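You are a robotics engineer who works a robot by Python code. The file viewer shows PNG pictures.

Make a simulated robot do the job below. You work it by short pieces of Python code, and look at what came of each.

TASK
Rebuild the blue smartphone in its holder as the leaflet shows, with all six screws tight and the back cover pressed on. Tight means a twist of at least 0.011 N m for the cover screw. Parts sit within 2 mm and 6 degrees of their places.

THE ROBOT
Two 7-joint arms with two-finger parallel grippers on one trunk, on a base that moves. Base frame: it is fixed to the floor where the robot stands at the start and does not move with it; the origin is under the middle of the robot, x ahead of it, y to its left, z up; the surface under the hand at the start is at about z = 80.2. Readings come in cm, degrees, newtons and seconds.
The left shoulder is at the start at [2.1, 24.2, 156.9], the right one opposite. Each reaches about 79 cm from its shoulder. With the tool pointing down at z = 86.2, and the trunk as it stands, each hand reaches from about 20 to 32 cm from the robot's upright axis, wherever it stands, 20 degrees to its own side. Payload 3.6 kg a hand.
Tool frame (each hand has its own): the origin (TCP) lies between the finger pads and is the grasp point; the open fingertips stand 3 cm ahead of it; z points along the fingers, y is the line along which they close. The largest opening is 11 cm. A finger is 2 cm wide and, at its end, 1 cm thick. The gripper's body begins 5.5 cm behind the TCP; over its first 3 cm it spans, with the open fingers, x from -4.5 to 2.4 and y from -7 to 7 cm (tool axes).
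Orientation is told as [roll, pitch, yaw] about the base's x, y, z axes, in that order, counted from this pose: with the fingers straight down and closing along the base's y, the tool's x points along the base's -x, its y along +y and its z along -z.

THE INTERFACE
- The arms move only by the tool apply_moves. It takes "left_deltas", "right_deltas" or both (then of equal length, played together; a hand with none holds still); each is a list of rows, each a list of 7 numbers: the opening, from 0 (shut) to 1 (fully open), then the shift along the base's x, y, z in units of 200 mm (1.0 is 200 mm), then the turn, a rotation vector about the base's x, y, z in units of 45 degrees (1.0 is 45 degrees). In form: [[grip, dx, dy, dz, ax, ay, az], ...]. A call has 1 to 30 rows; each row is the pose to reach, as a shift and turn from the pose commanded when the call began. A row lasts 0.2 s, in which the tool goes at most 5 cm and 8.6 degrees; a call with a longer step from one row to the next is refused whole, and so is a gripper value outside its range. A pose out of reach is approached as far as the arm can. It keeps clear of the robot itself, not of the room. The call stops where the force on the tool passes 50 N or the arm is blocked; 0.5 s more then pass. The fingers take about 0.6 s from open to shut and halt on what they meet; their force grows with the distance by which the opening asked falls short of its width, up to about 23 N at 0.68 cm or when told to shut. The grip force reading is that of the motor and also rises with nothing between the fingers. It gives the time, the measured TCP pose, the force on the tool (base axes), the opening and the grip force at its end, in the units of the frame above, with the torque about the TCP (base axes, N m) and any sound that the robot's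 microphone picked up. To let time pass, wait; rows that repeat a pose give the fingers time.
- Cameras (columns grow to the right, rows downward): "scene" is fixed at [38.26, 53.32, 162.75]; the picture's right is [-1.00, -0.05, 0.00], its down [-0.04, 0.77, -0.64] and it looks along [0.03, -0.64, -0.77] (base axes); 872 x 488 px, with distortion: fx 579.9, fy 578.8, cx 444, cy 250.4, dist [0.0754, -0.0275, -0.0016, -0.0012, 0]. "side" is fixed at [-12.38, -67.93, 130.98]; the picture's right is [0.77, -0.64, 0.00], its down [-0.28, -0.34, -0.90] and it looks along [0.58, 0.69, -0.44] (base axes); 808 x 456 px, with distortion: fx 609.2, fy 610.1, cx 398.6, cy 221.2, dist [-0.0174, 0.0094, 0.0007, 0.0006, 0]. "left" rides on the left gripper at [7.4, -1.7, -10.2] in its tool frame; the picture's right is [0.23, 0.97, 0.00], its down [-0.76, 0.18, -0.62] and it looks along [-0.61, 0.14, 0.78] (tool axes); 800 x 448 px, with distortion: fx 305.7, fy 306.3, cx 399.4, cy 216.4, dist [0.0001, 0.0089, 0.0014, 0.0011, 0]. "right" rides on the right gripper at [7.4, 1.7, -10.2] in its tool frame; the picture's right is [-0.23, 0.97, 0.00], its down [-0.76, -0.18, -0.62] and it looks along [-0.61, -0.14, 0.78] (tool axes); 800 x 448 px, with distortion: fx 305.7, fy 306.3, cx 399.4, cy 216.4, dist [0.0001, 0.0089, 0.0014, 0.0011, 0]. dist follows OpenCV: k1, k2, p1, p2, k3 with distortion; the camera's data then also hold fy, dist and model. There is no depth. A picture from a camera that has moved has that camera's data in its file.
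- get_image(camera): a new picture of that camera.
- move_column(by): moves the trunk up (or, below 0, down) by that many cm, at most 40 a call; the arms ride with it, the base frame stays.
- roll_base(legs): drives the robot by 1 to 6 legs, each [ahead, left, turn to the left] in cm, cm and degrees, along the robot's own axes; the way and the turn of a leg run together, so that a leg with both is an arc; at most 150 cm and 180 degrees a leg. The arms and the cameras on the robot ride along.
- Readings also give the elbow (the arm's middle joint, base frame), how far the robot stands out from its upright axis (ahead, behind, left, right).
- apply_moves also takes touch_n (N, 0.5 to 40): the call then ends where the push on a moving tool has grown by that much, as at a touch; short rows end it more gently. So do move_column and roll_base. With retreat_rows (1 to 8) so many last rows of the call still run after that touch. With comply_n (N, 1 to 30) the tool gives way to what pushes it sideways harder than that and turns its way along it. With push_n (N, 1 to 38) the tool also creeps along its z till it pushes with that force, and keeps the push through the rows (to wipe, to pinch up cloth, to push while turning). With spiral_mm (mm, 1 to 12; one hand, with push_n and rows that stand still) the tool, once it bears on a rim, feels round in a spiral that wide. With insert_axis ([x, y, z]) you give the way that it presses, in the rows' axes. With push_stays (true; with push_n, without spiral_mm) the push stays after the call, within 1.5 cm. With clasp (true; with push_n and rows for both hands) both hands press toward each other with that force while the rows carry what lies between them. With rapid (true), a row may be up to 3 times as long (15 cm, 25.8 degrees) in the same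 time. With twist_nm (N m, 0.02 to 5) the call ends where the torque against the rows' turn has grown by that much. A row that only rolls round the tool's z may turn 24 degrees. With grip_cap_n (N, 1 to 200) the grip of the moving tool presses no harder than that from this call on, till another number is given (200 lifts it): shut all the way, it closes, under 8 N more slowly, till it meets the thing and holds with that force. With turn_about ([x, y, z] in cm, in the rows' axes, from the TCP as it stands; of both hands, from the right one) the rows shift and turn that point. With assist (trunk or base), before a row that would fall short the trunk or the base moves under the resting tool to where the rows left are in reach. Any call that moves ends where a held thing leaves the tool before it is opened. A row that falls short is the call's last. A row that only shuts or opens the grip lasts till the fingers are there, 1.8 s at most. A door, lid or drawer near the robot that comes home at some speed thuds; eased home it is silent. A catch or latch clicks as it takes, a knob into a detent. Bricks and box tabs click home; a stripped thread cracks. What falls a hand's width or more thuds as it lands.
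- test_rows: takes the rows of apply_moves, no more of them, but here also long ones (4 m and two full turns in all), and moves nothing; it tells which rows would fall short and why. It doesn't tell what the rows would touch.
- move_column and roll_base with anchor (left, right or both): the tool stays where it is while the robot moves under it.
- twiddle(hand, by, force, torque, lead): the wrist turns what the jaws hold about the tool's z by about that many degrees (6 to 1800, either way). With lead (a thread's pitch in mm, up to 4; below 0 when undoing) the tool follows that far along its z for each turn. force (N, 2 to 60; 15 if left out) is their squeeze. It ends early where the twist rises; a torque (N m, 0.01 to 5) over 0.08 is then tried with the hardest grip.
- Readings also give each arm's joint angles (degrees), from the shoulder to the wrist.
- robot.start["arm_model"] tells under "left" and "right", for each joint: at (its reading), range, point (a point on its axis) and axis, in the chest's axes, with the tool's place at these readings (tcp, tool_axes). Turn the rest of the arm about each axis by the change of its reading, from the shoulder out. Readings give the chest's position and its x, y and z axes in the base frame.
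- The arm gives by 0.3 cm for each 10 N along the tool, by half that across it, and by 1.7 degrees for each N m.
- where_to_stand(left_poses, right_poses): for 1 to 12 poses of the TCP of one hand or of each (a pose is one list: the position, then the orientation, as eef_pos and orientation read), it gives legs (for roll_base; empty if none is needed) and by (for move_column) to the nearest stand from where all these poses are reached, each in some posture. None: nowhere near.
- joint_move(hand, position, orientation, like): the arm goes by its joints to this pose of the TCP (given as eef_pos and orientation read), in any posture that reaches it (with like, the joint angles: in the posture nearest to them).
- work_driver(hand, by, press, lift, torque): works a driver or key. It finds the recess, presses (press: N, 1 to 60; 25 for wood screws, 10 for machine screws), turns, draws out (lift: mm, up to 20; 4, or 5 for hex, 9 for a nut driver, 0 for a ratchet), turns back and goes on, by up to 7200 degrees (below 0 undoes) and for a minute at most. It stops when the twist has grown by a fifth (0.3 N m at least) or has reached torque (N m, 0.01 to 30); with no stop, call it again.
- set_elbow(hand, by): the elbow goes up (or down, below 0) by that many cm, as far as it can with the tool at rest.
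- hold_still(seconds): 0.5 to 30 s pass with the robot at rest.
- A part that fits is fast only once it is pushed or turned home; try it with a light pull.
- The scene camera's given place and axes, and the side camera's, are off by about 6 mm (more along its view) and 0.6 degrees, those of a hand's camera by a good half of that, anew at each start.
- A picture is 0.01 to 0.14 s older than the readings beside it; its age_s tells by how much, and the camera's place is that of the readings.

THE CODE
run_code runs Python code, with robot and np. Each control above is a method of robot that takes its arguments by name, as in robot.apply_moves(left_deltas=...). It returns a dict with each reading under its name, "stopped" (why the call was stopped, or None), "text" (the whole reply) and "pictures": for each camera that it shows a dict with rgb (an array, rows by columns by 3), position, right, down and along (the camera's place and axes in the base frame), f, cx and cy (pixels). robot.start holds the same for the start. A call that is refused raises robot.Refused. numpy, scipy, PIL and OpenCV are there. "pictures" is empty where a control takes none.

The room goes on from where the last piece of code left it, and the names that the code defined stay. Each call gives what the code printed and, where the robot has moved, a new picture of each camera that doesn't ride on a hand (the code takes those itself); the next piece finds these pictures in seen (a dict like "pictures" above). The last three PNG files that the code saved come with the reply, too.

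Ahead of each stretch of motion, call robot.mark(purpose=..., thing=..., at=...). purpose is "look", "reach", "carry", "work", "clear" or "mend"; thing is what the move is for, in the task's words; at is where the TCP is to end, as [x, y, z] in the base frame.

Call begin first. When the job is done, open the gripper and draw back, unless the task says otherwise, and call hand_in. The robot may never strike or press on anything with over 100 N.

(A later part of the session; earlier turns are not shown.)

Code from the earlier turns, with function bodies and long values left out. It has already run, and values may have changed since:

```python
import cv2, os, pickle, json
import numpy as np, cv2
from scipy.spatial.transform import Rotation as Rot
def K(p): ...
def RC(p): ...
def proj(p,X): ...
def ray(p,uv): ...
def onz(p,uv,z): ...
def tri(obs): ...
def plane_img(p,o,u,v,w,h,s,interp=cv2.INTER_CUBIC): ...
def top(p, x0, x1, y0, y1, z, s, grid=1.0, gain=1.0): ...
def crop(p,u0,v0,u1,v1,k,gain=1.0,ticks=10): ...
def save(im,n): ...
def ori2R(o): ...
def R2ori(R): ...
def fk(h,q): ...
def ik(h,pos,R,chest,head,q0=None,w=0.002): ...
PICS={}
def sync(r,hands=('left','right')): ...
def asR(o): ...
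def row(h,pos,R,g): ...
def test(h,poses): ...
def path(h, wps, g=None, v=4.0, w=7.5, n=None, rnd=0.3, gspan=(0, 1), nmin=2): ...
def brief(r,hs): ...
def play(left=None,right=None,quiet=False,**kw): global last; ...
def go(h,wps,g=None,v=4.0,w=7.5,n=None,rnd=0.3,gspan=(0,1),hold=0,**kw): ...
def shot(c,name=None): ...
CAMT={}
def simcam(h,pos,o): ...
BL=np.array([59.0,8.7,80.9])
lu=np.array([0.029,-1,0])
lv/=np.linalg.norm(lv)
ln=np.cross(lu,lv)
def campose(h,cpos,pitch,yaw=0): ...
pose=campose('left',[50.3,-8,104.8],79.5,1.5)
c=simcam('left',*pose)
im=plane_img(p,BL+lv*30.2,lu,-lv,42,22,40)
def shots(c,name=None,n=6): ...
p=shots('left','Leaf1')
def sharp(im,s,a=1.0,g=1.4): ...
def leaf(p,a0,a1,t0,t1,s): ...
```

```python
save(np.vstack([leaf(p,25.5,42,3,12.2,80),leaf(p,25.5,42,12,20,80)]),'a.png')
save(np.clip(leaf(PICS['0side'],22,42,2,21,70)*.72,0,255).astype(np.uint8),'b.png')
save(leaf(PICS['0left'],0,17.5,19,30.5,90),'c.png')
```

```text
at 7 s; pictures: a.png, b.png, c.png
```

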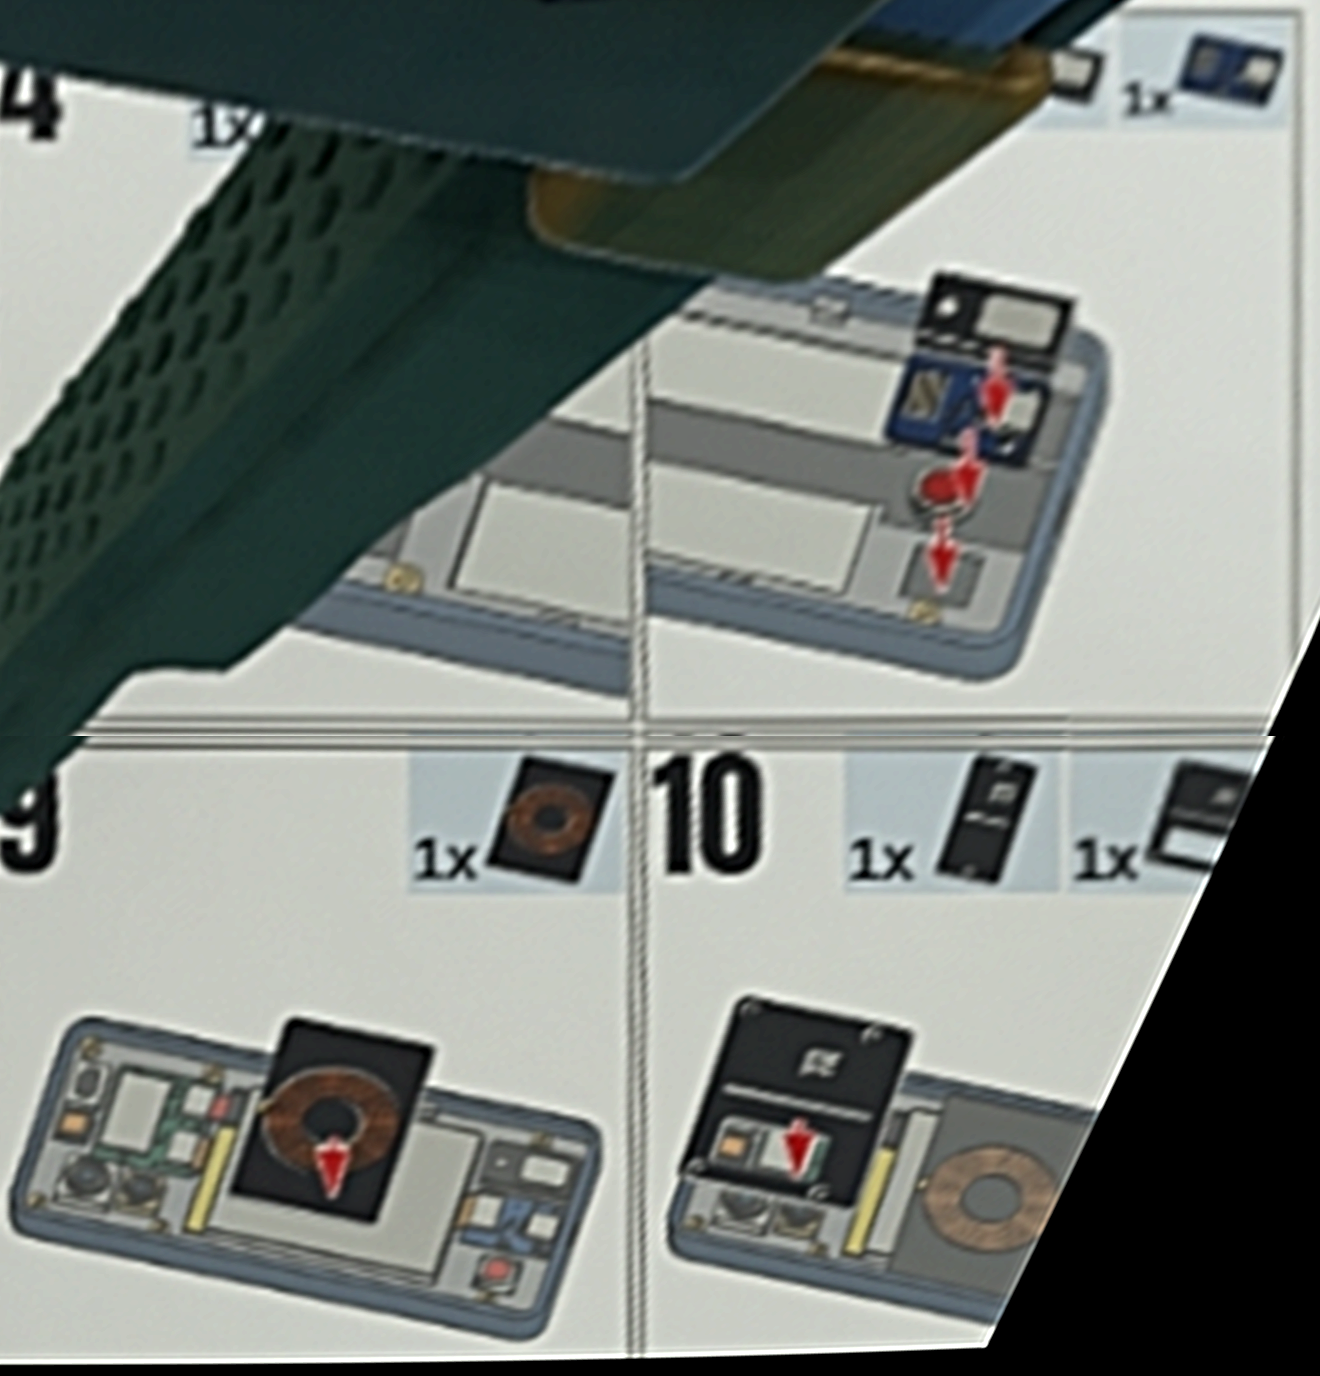

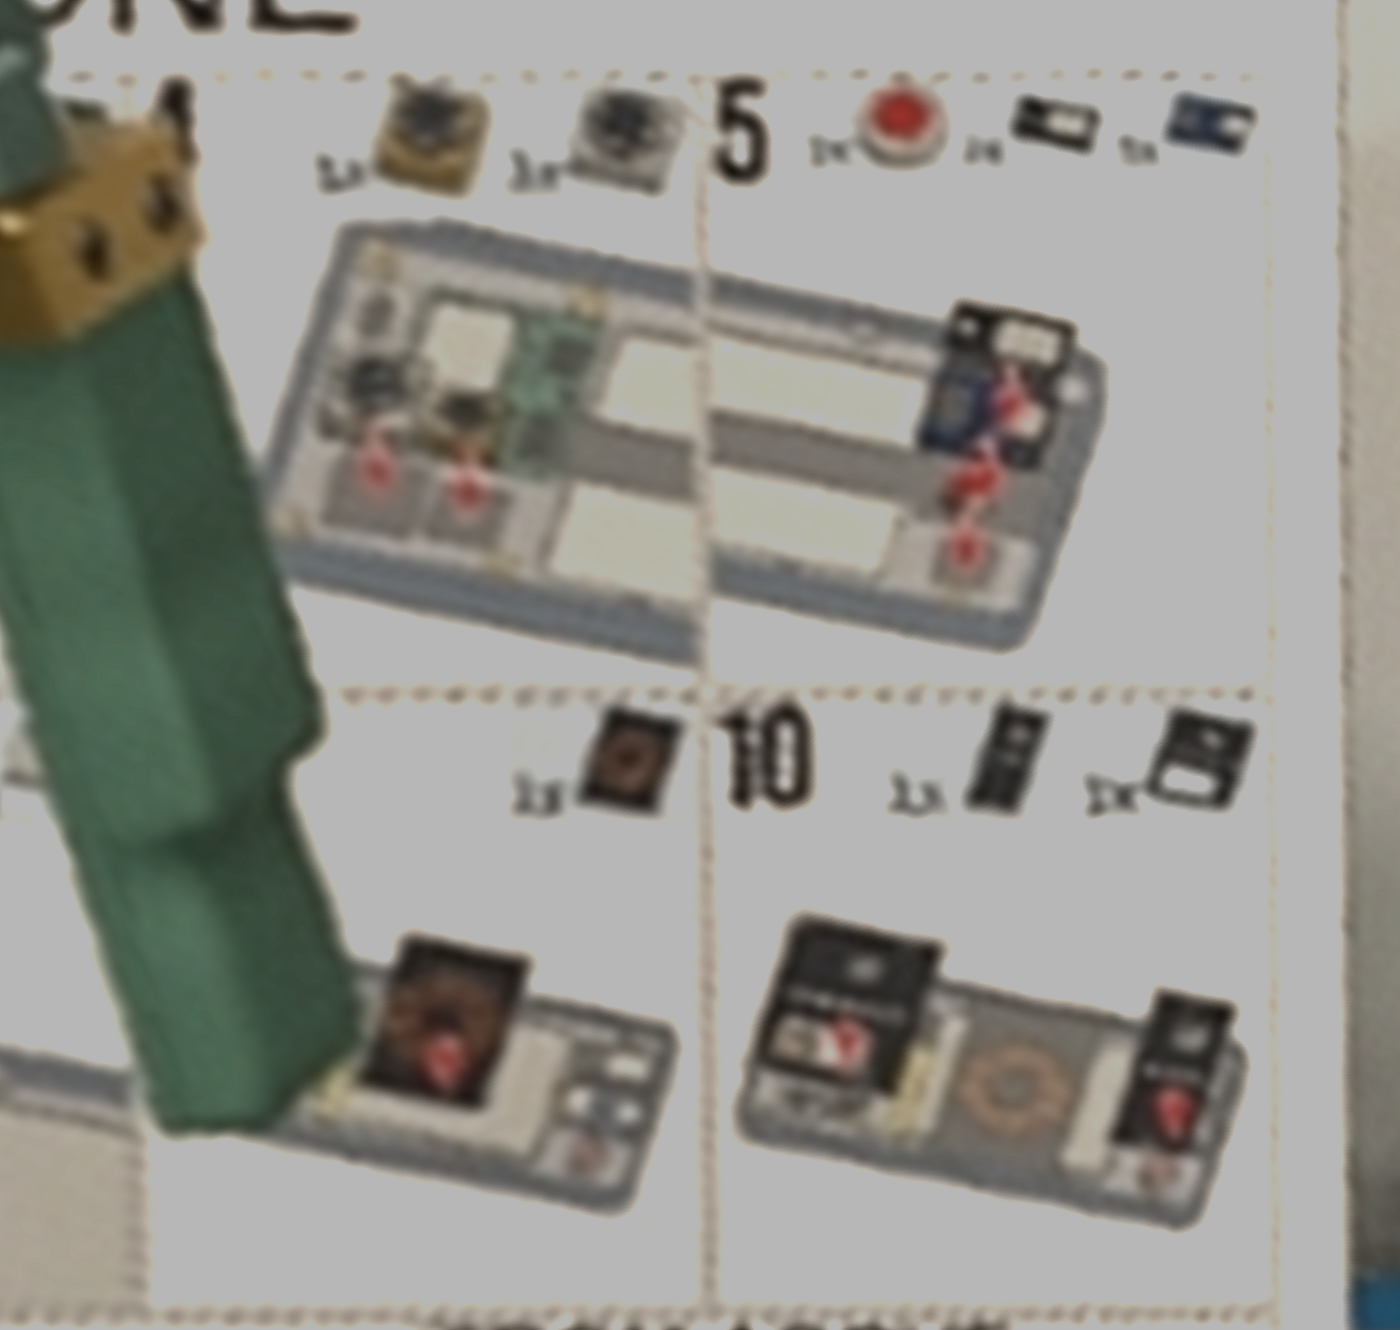

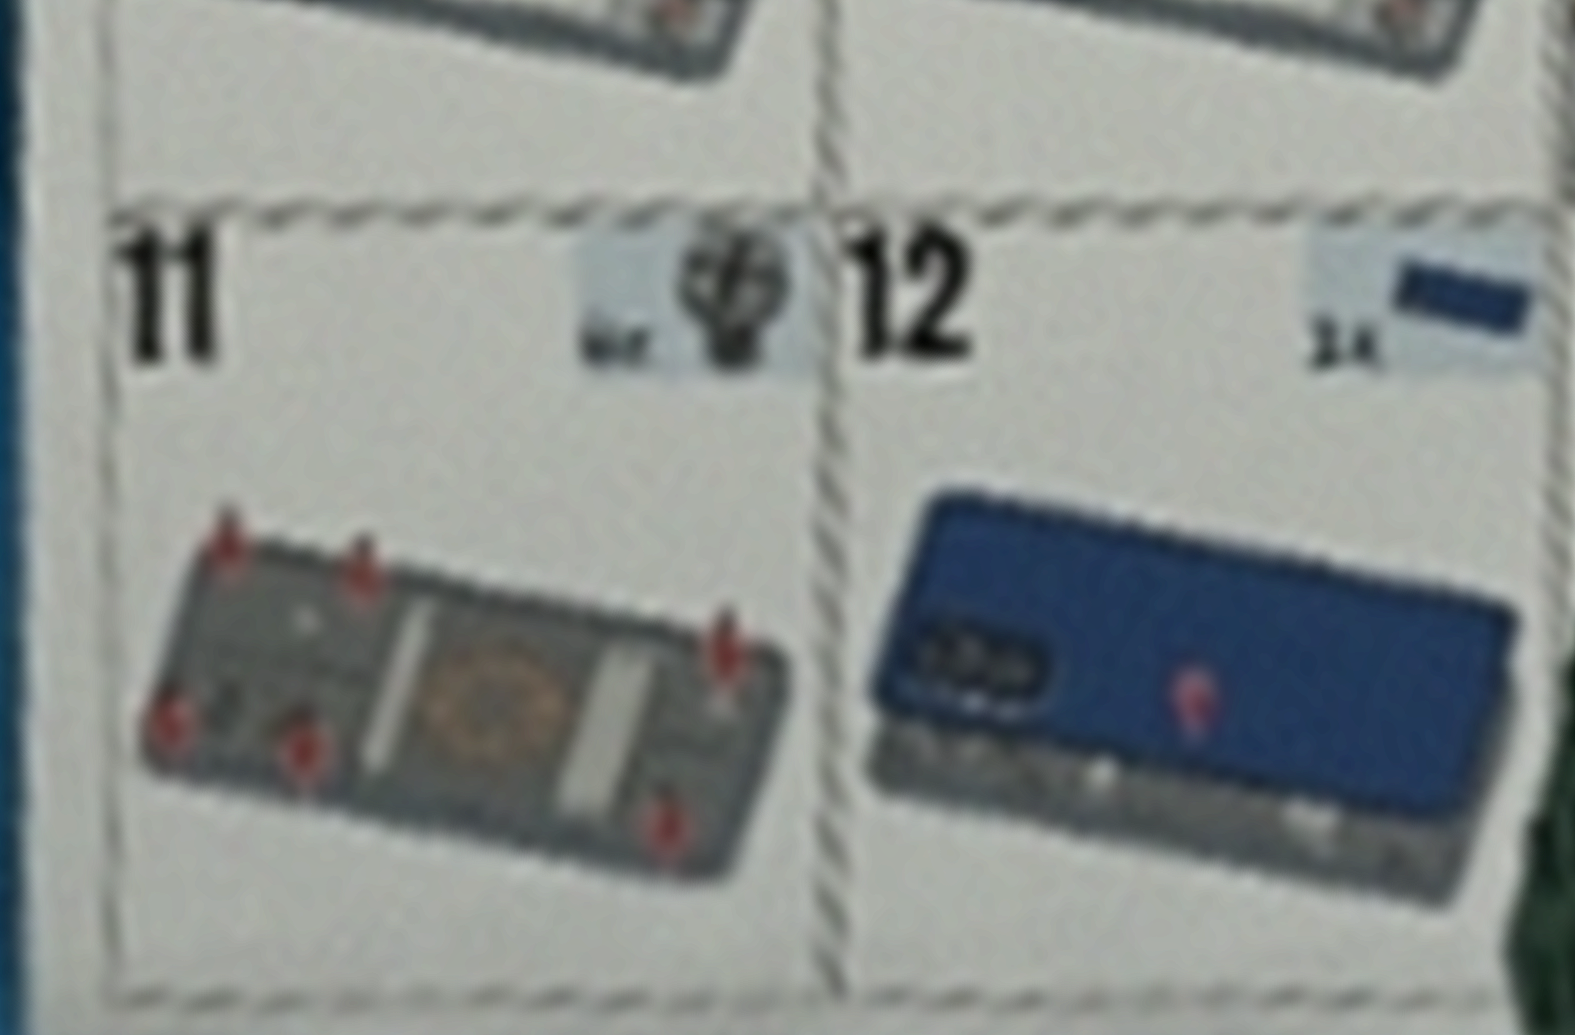

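```python
def wts(**k):
    r=robot.where_to_stand(**k); print(k,'\n   ->',r['text'].replace('\n',' '))
wts(right_poses=[[31,-29.5,84,0,0,0],[38.7,0.5,85,0,0,0]])
wts(right_poses=[[31,-29.5,84,0,0,0],[38.7,0.5,85,0,0,90]])
wts(right_poses=[[31,-29.5,84,0,0,90],[38.7,0.5,85,0,0,90]])
wts(left_poses=[[31,-29.5,84,0,0,-90],[38.7,0.5,85,0,0,-90]])
wts(left_poses=[[31,-29.5,84,0,0,0],[38.7,0.5,85,0,0,-90]])
wts(right_poses=[[42,-18,92,0,0,0],[32,-19,92,0,0,0],[34,0.5,93,0,0,0],[40,0.5,93,0,0,0]])
wts(left_poses=[[42,-18,92,0,0,0],[32,-25,92,0,0,0],[34,0.5,93,0,0,0],[40,0.5,93,0,0,0]])
for t in ([((31,-29.5,84),-90)],[((31,-29.5,84),0)],[((45,-10,95),-45),((31,-29.5,84),-90)],[((42,-18,92),-30)],[((32,-25,92),-40)],[((51,-24,84),-90)],[((37,0.5,85),-90)]):
    print(t,test('left',t))
save(crop(PICS['0side'],445,375,480,405,25,ticks=5),'a.png')
save(crop(PICS['0scene'],485,178,515,205,25,ticks=5),'b.png')
print(tri([(PICS['0scene'],(501,191.5)),(PICS['0side'],(461.5,390))]))
```

```text
{'right_poses': [[31, -29.5, 84, 0, 0, 0], [38.7, 0.5, 85, 0, 0, 0]]} 
   -> legs: [[0.0, 7.5, 0.0]] by: -20.0
{'right_poses': [[31, -29.5, 84, 0, 0, 0], [38.7, 0.5, 85, 0, 0, 90]]} 
   -> legs: [[0.0, 7.5, 0.0]] by: -10.0
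{'right_poses': [[31, -29.5, 84, 0, 0, 90], [38.7, 0.5, 85, 0, 0, 90]]} 
   -> legs: [[0.0, 7.5, 0.0]] by: -10.0
{'left_poses': [[31, -29.5, 84, 0, 0, -90], [38.7, 0.5, 85, 0, 0, -90]]} 
   -> legs: [[0.0, -7.5, 0.0]] by: -20.0
{'left_poses': [[31, -29.5, 84, 0, 0, 0], [38.7, 0.5, 85, 0, 0, -90]]} 
   -> legs: [[0.0, -7.5, 0.0]] by: -20.0
{'right_poses': [[42, -18, 92, 0, 0, 0], [32, -19, 92, 0, 0, 0], [34, 0.5, 93, 0, 0, 0], [40, 0.5, 93, 0, 0, 0]]} 
   -> legs: [[0.0, 7.5, 0.0]] by: -10.0
{'left_poses': [[42, -18, 92, 0, 0, 0], [32, -25, 92, 0, 0, 0], [34, 0.5, 93, 0, 0, 0], [40, 0.5, 93, 0, 0, 0]]} 
   -> legs: [[0.0, -7.5, 0.0]] by: -10.0
[((31, -29.5, 84), -90)] left hand would fall short: row 1 (row 1: the arm would meet the robot's body; short by 13.4 cm and 28.0 degrees; the last pose is in reach with the trunk moved by -30.0 cm; with assist the robot looks for a place from which the rows are in reach)
[((31, -29.5, 84), 0)] left hand would fall short: row 1 (row 1: the arm would meet the robot's body; short by 17.6 cm and 18.0 degrees; no clear posture reaches the last pose from here; it does with the base -7.1 cm ahead and -7.1 to the left and the trunk moved by -15.0; with assist the robot looks for a place from which the rows are in reach)
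[((45, -10, 95), -45), ((31, -29.5, 84), -90)] left hand would fall short: row 2 (row 2: the arm would meet the robot's body; short by 12.2 cm and 21.0 degrees; the last pose is in reach with the trunk moved by -30.0 cm; with assist the robot looks for a place from which the rows are in reach)
[((42, -18, 92), -30)] every row is in reach
[((32, -25, 92), -40)] left hand would fall short: row 1 (row 1: the arm would meet the robot's body; short by 2.2 cm and 3.0 degrees; the last pose is in reach with the trunk moved by -5.0 cm; with assist the robot looks for a place from which the rows are in reach)
[((51, -24, 84), -90)] left hand would fall short: row 1 (row 1: the arm is stretched; short by 11.3 cm and 37.0 degrees; the last pose is in reach with the trunk moved by -25.0 cm; with assist the robot looks for a place from which the rows are in reach)
[((37, 0.5, 85), -90)] every row is in reach
(array([ 30.48781496, -29.57287094,  80.64107825]), [array([2.68, 1.89]), array([ 4.94, -2.31])])
at 7 s; pictures: scene, side, a.png, b.png
```

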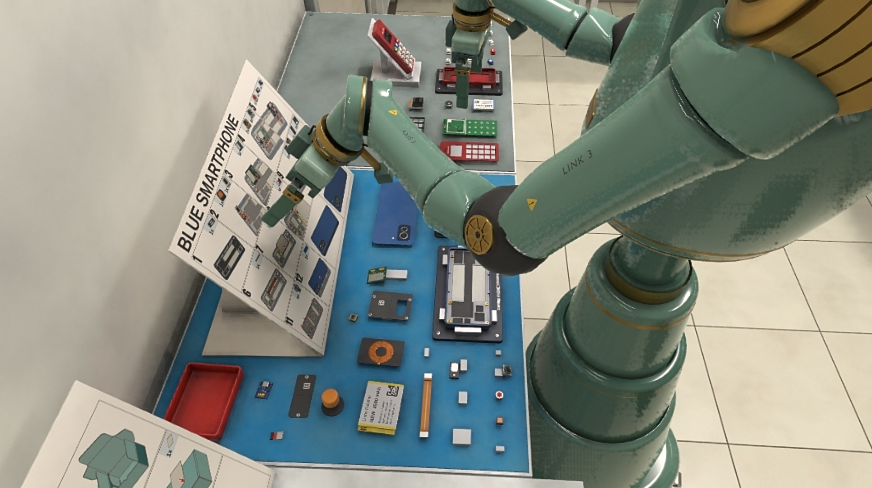

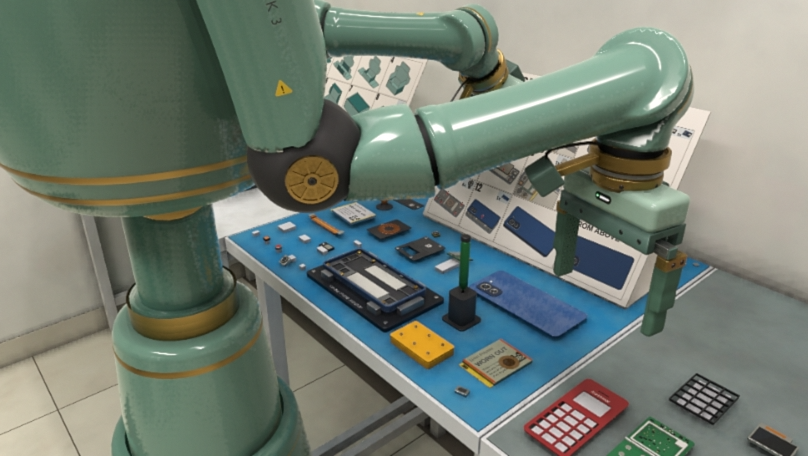

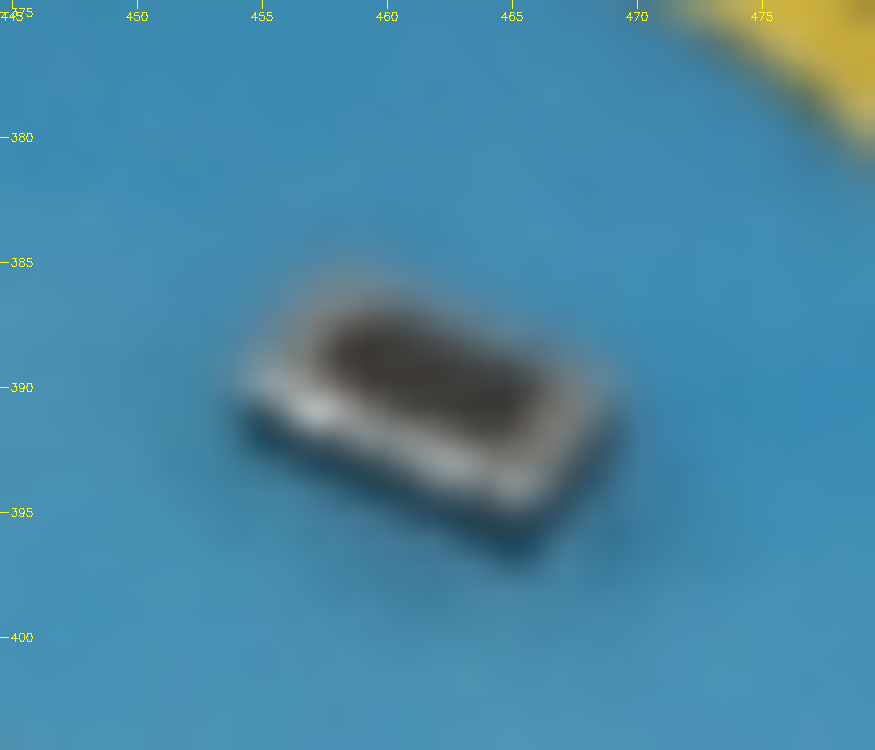

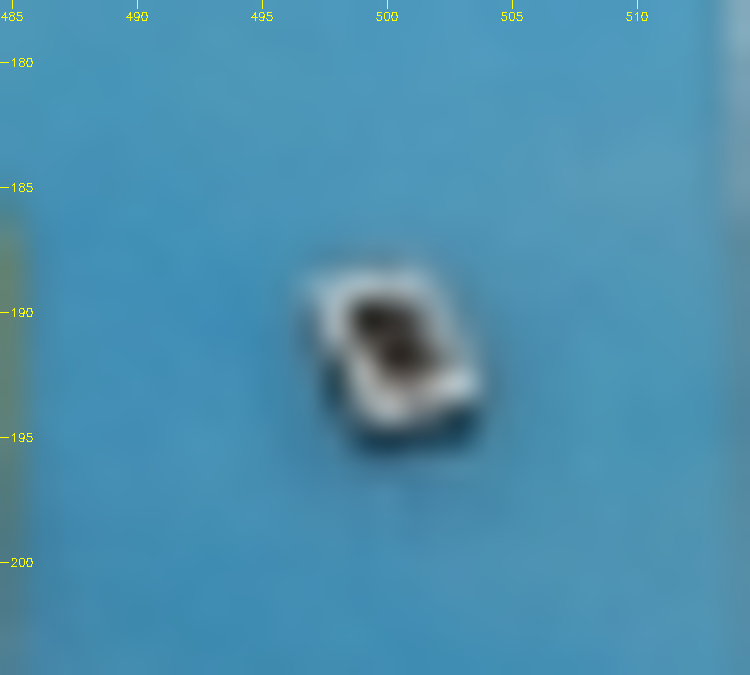

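```python
for t in ([((50,-6,102),[4,-15,-20]),((38.5,-5,101),-20)],[((50,-6,102),[4,-15,-20]),((38.5,-2,101),-20)],[((50,-6,102),[4,-15,-20]),((38.5,-2,101),-20),((38.5,-2,97),-90)],[((50,-6,102),[4,-15,-20]),((38.5,-2,101),-20),((32,17.5,96),-90)]):
    print(test('left',t))
for t in ([((30.5,-29.5,99),17)],[((30.5,-29.5,99),17),((38.7,0.5,96),90)],[((30.5,-29.5,99),107)],[((36,-20,99),50),((38.7,0.5,96),90)]):
    print(t,test('right',t))
```

```text
every row is in reach
every row is in reach
every row is in reach
every row is in reach
[((30.5, -29.5, 99), 17)] every row is in reach
[((30.5, -29.5, 99), 17), ((38.7, 0.5, 96), 90)] right hand would fall short: row 2 (row 2: the arm would meet the other arm; short by 5.7 cm and 13.0 degrees; the last pose is in reach with the trunk moved by 5.0 cm; with assist the robot looks for a place from which the rows are in reach)
[((30.5, -29.5, 99), 107)] every row is in reach
[((36, -20, 99), 50), ((38.7, 0.5, 96), 90)] right hand would fall short: row 2 (row 2: the arm would meet the other arm; short by 6.0 cm and 11.0 degrees; the last pose is in reach with the trunk moved by 5.0 cm; with assist the robot looks for a place from which the rows are in reach)
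at 7 s; pictures: scene, side
```

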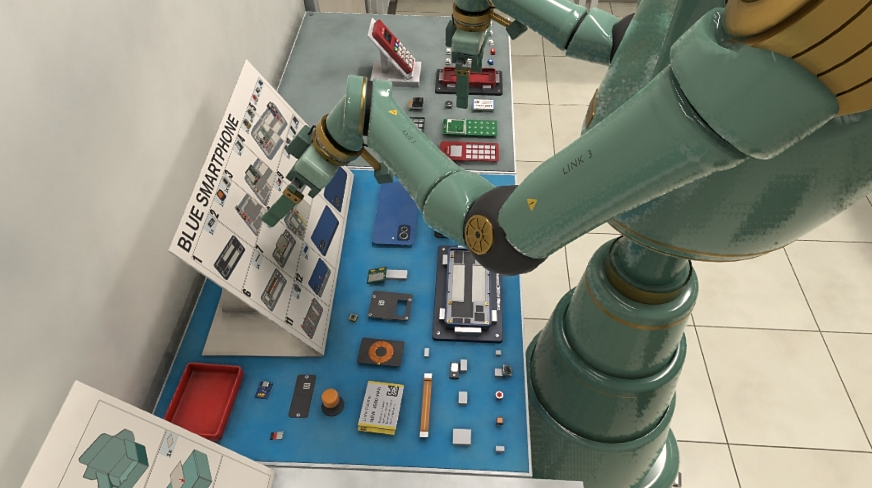

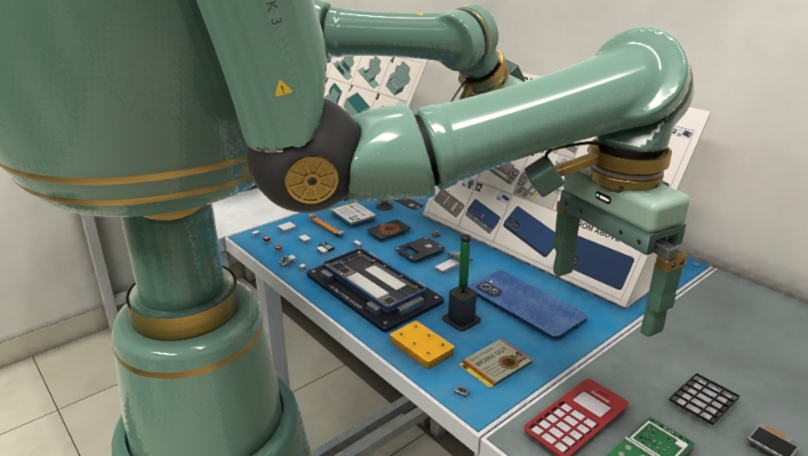

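```python
robot.mark(purpose='reach',thing='front camera',at=[32,17.6,83.8])
go('left',[((50,-6,102),[4,-15,-20]),((38.5,-5,101),-15)])
p=shots('left','L2',2)
r=robot.move_column(by=-11); last=r; brief(r,['left','right']); print(r['chest position'],r['chest axes']); sync(r)
p=shots('left','L3',2)
save(crop(PICS['L2'],0,0,800,300,2,gain=1.5,ticks=50),'a.png')
save(crop(p,150,0,650,260,3,gain=1.5,ticks=20),'b.png')
for n in ('L2','L3'):
    p=PICS[n]; R=ori2R(p['eef'][1]); print(R.T@(p['position']-p['eef'][0]))
```

```text
left t 9.0 pos [38.58, -4.98, 100.85] ori [0.1, 0.0, -15.1] F [0.0, -0.2, -0.5] gap 10.98 gF 0.0 q [4, -2, -33, 104, 52, -138, 82]
  >> left joints allow a turn about the tool's z of: [280.0, 0.0]
  left t 10.9 pos [38.69, -5.04, 90.03] ori [0.1, 0.0, -15.1] F [0.1, 0.1, -0.7] gap 10.98 gF 0.1 q [4, -3, -33, 106, 51, -139, 82]
  right t 10.9 pos [36.76, -41.71, 88.36] ori [0.1, 0.1, -12.1] F [0.3, -0.4, -0.1] gap 11.01 gF 0.0 q [7, -4, 16, 101, 126, 132, 115]
[9.19, -4.65, 133.86] [[0.9766, -0.21, -0.0456], [0.2102, 0.9776, -0.0001], [0.0446, -0.0095, 0.999]]
[  7.44700389  -1.55665319 -10.1327323 ]
[  7.44071966  -1.50320445 -10.11263899]
at 11 s; pictures: scene, side, a.png, b.png
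```

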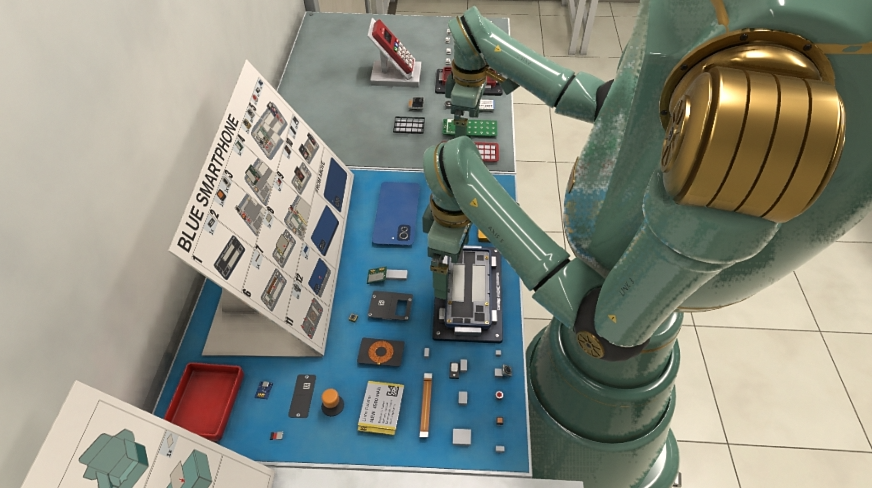

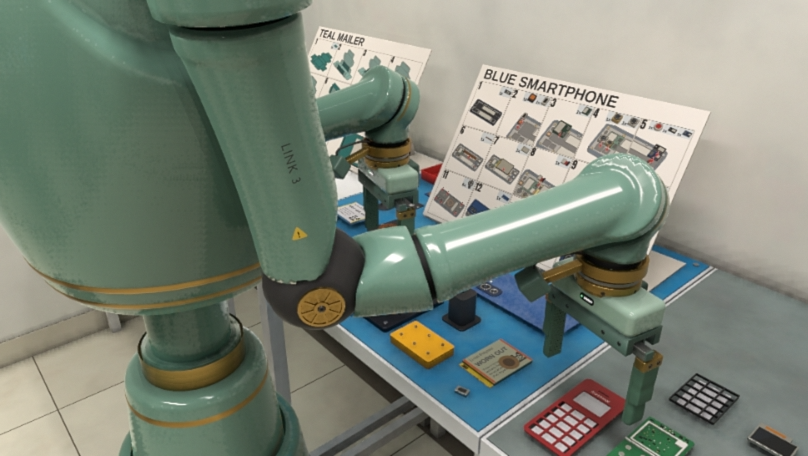

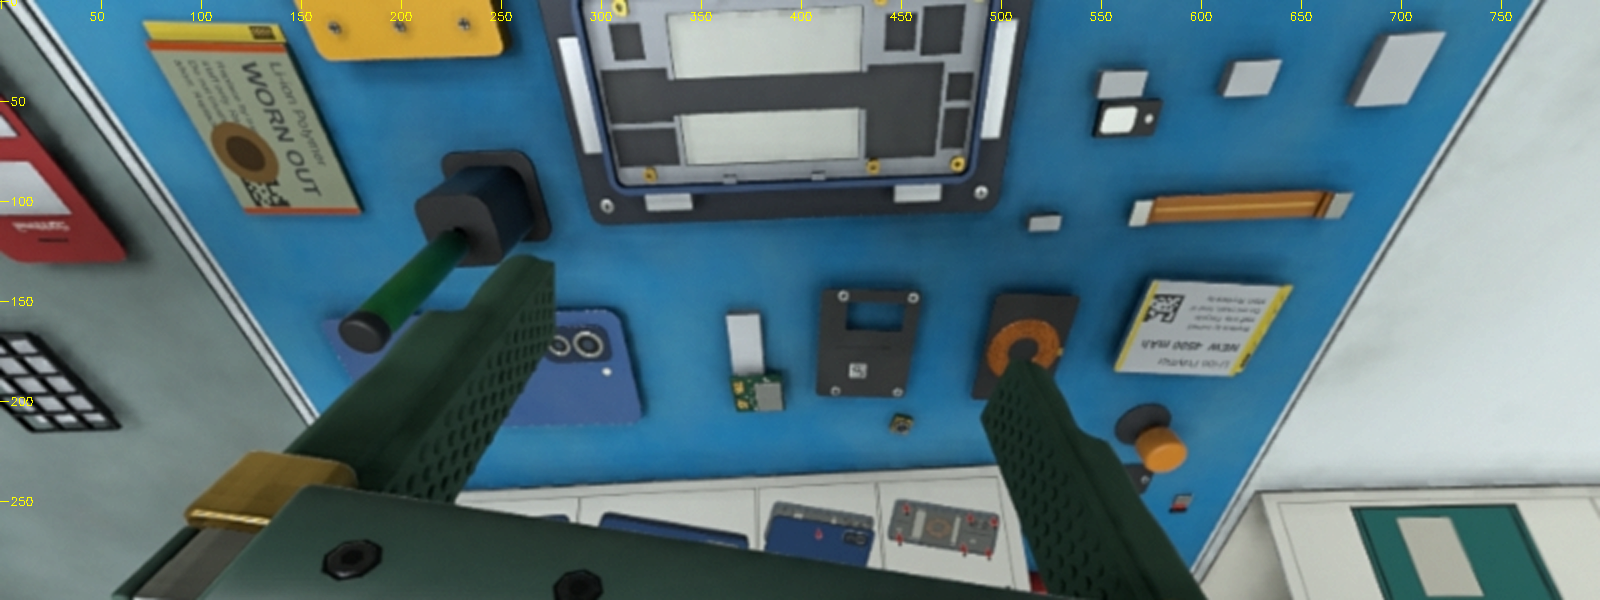

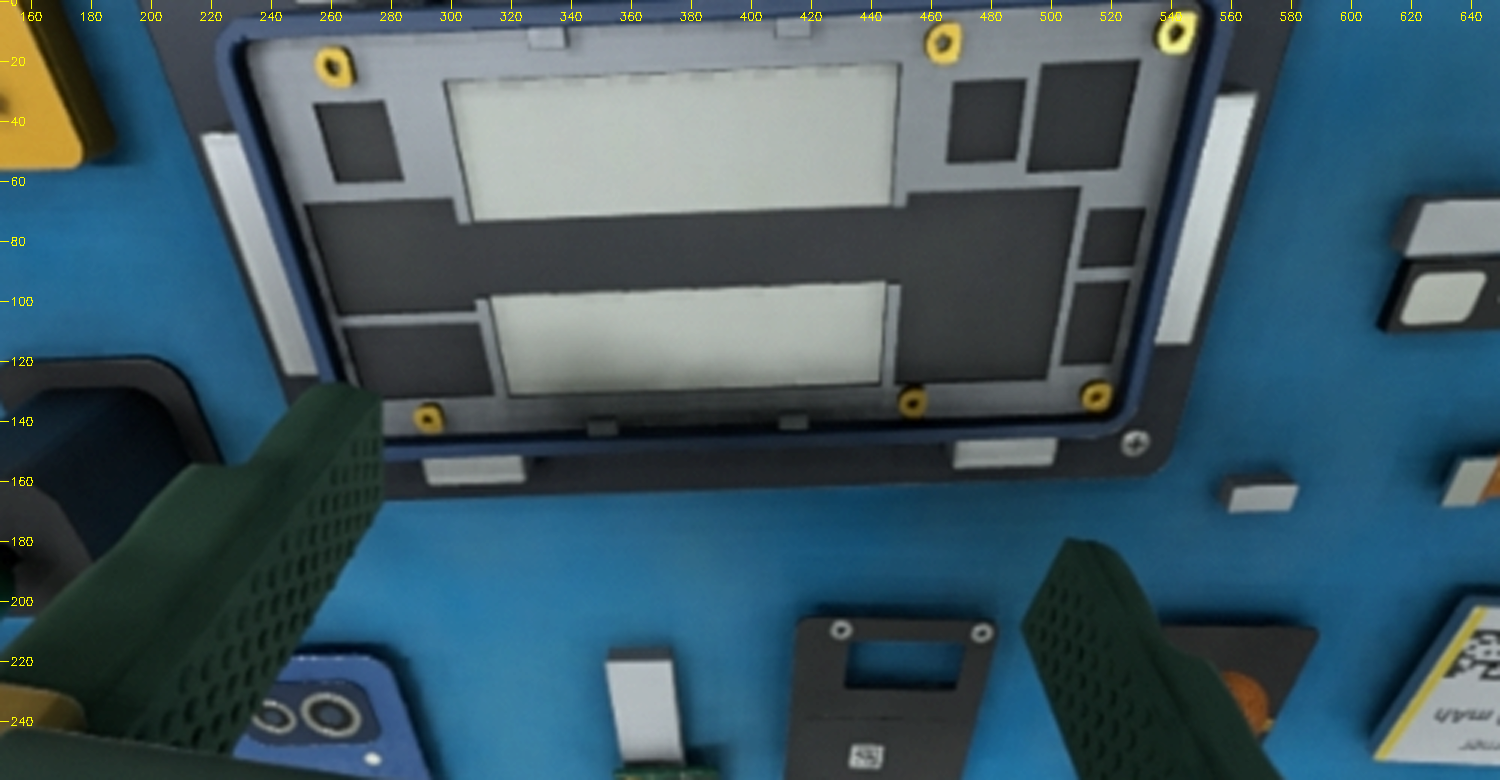

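```python
print(test('left',[((36,3,89),-75),((32,17.6,87),-90),((32,17.6,83.6),-90)]))
go('left',[((36,2,89),-80)],g=0.6)
p=shots('left','L4',2)
go('left',[((32,17.6,87),-90)],g=0.22)
p=shots('left','L5',2)
save(crop(PICS['L4'],200,0,600,270,4,gain=1.5,ticks=20),'a.png')
save(crop(p,150,0,650,280,3,gain=1.5,ticks=20),'b.png')
for n in ('L4','L5'):
    p=PICS[n]; R=ori2R(p['eef'][1]); print(R.T@(p['position']-p['eef'][0]), p['cmd'][1].T@(p['position']-p['cmd'][0]))
```

```text
every row is in reach
  left t 13.5 pos [35.95, 2.13, 88.99] ori [0.0, 0.0, -79.8] F [0.2, -0.9, -0.4] gap 6.61 gF 0.0 q [6, 22, -45, 117, 64, -129, 29]
  >> left joints allow a turn about the tool's z of: [220.0, -100.0]
  left t 15.3 pos [31.96, 17.85, 86.89] ori [0.2, -0.2, -89.9] F [0.2, 0.2, -0.3] gap 2.37 gF 0.2 q [-12, 53, -38, 127, 56, -95, 3]
  >> left joints allow a turn about the tool's z of: [190.0, -200.0]
[  7.44405367  -1.61733265 -10.14      ] [  7.57507019  -1.66997352 -10.13      ]
[  7.43789892  -1.71174228 -10.09206114] [ 7.72 -1.8  -9.95]
at 15 s; pictures: scene, side, a.png, b.png
```

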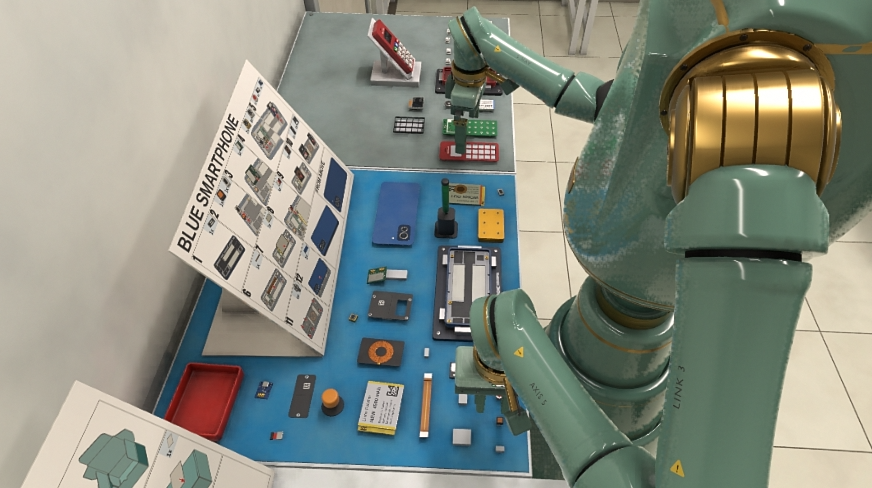

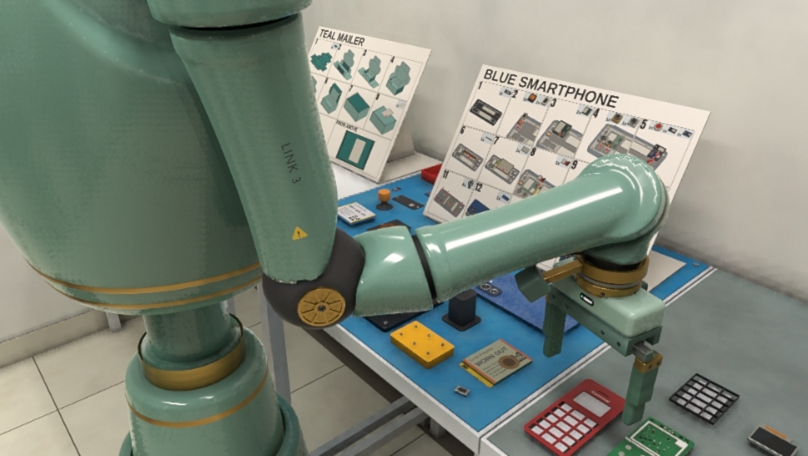

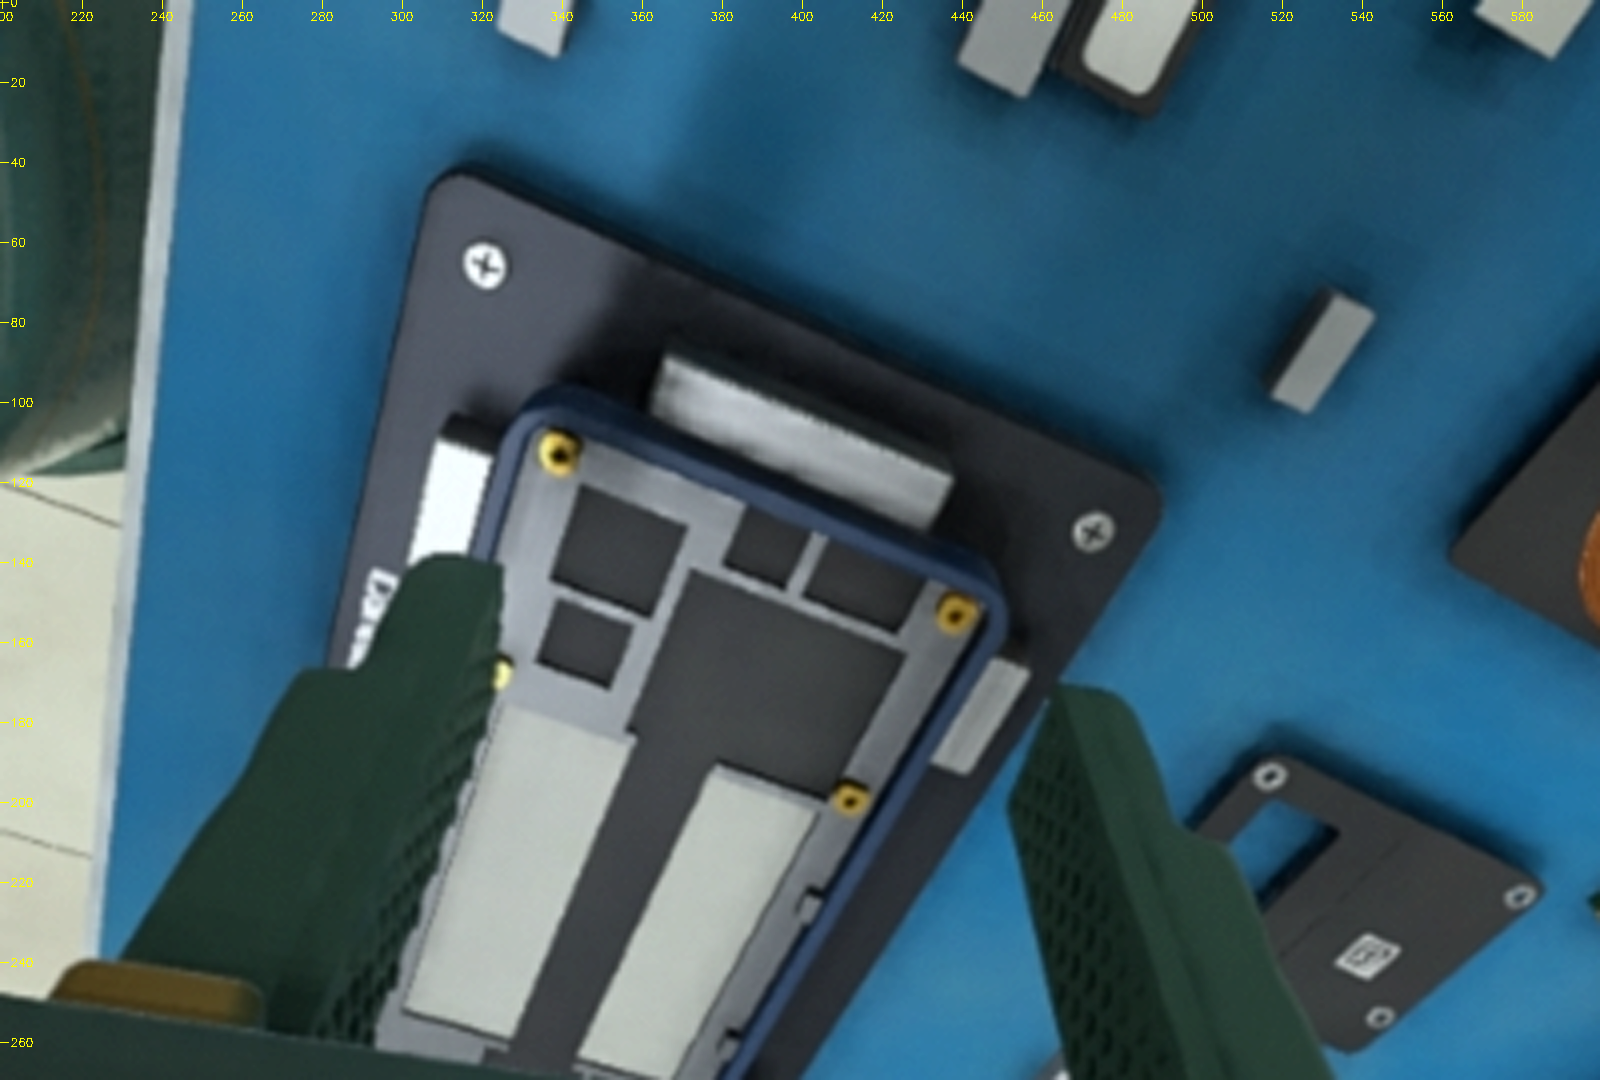

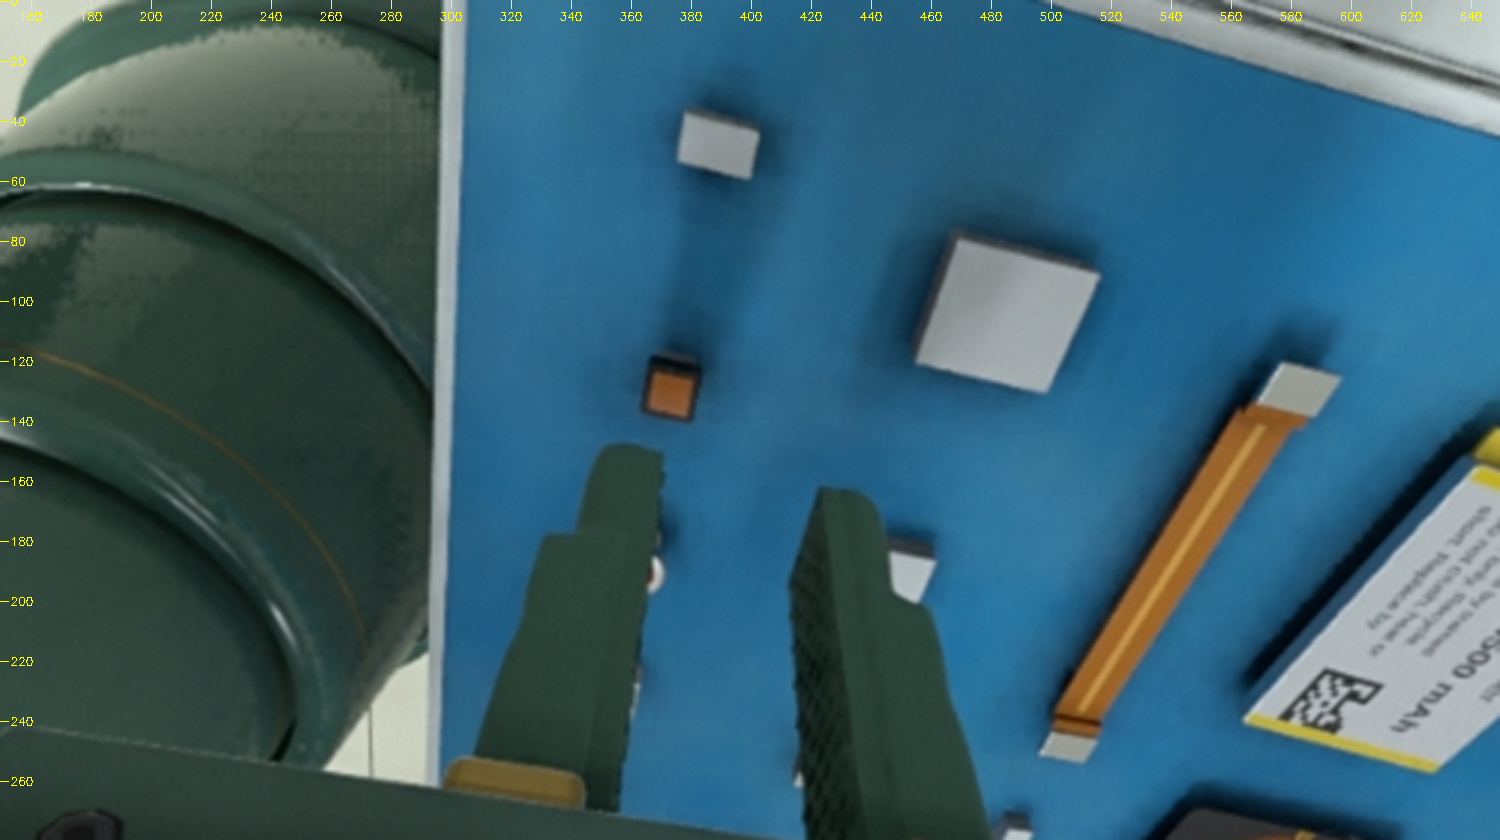

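```python
PICS['R2']=shots('right','R2',2)
PICS['S1']=shots('scene','S1',2); PICS['D1']=shots('side','D1',2)
ims=[top(PICS[n],29,47,-18,10,81.0,28,grid=2,gain=1.4) for n in ('L2','L3','L4','0left','0right')]+[top(PICS['0scene'],29,47,-18,10,81.0,28,grid=2)]
save(np.vstack([np.hstack(ims[0:2]),np.hstack(ims[2:4]),np.hstack(ims[4:6])]),'a.png')
save(top(PICS['L2'],32,70,-34,26,80.9,26,grid=2,gain=1.4),'b.png')
```

```text
at 15 s; pictures: a.png, b.png
```

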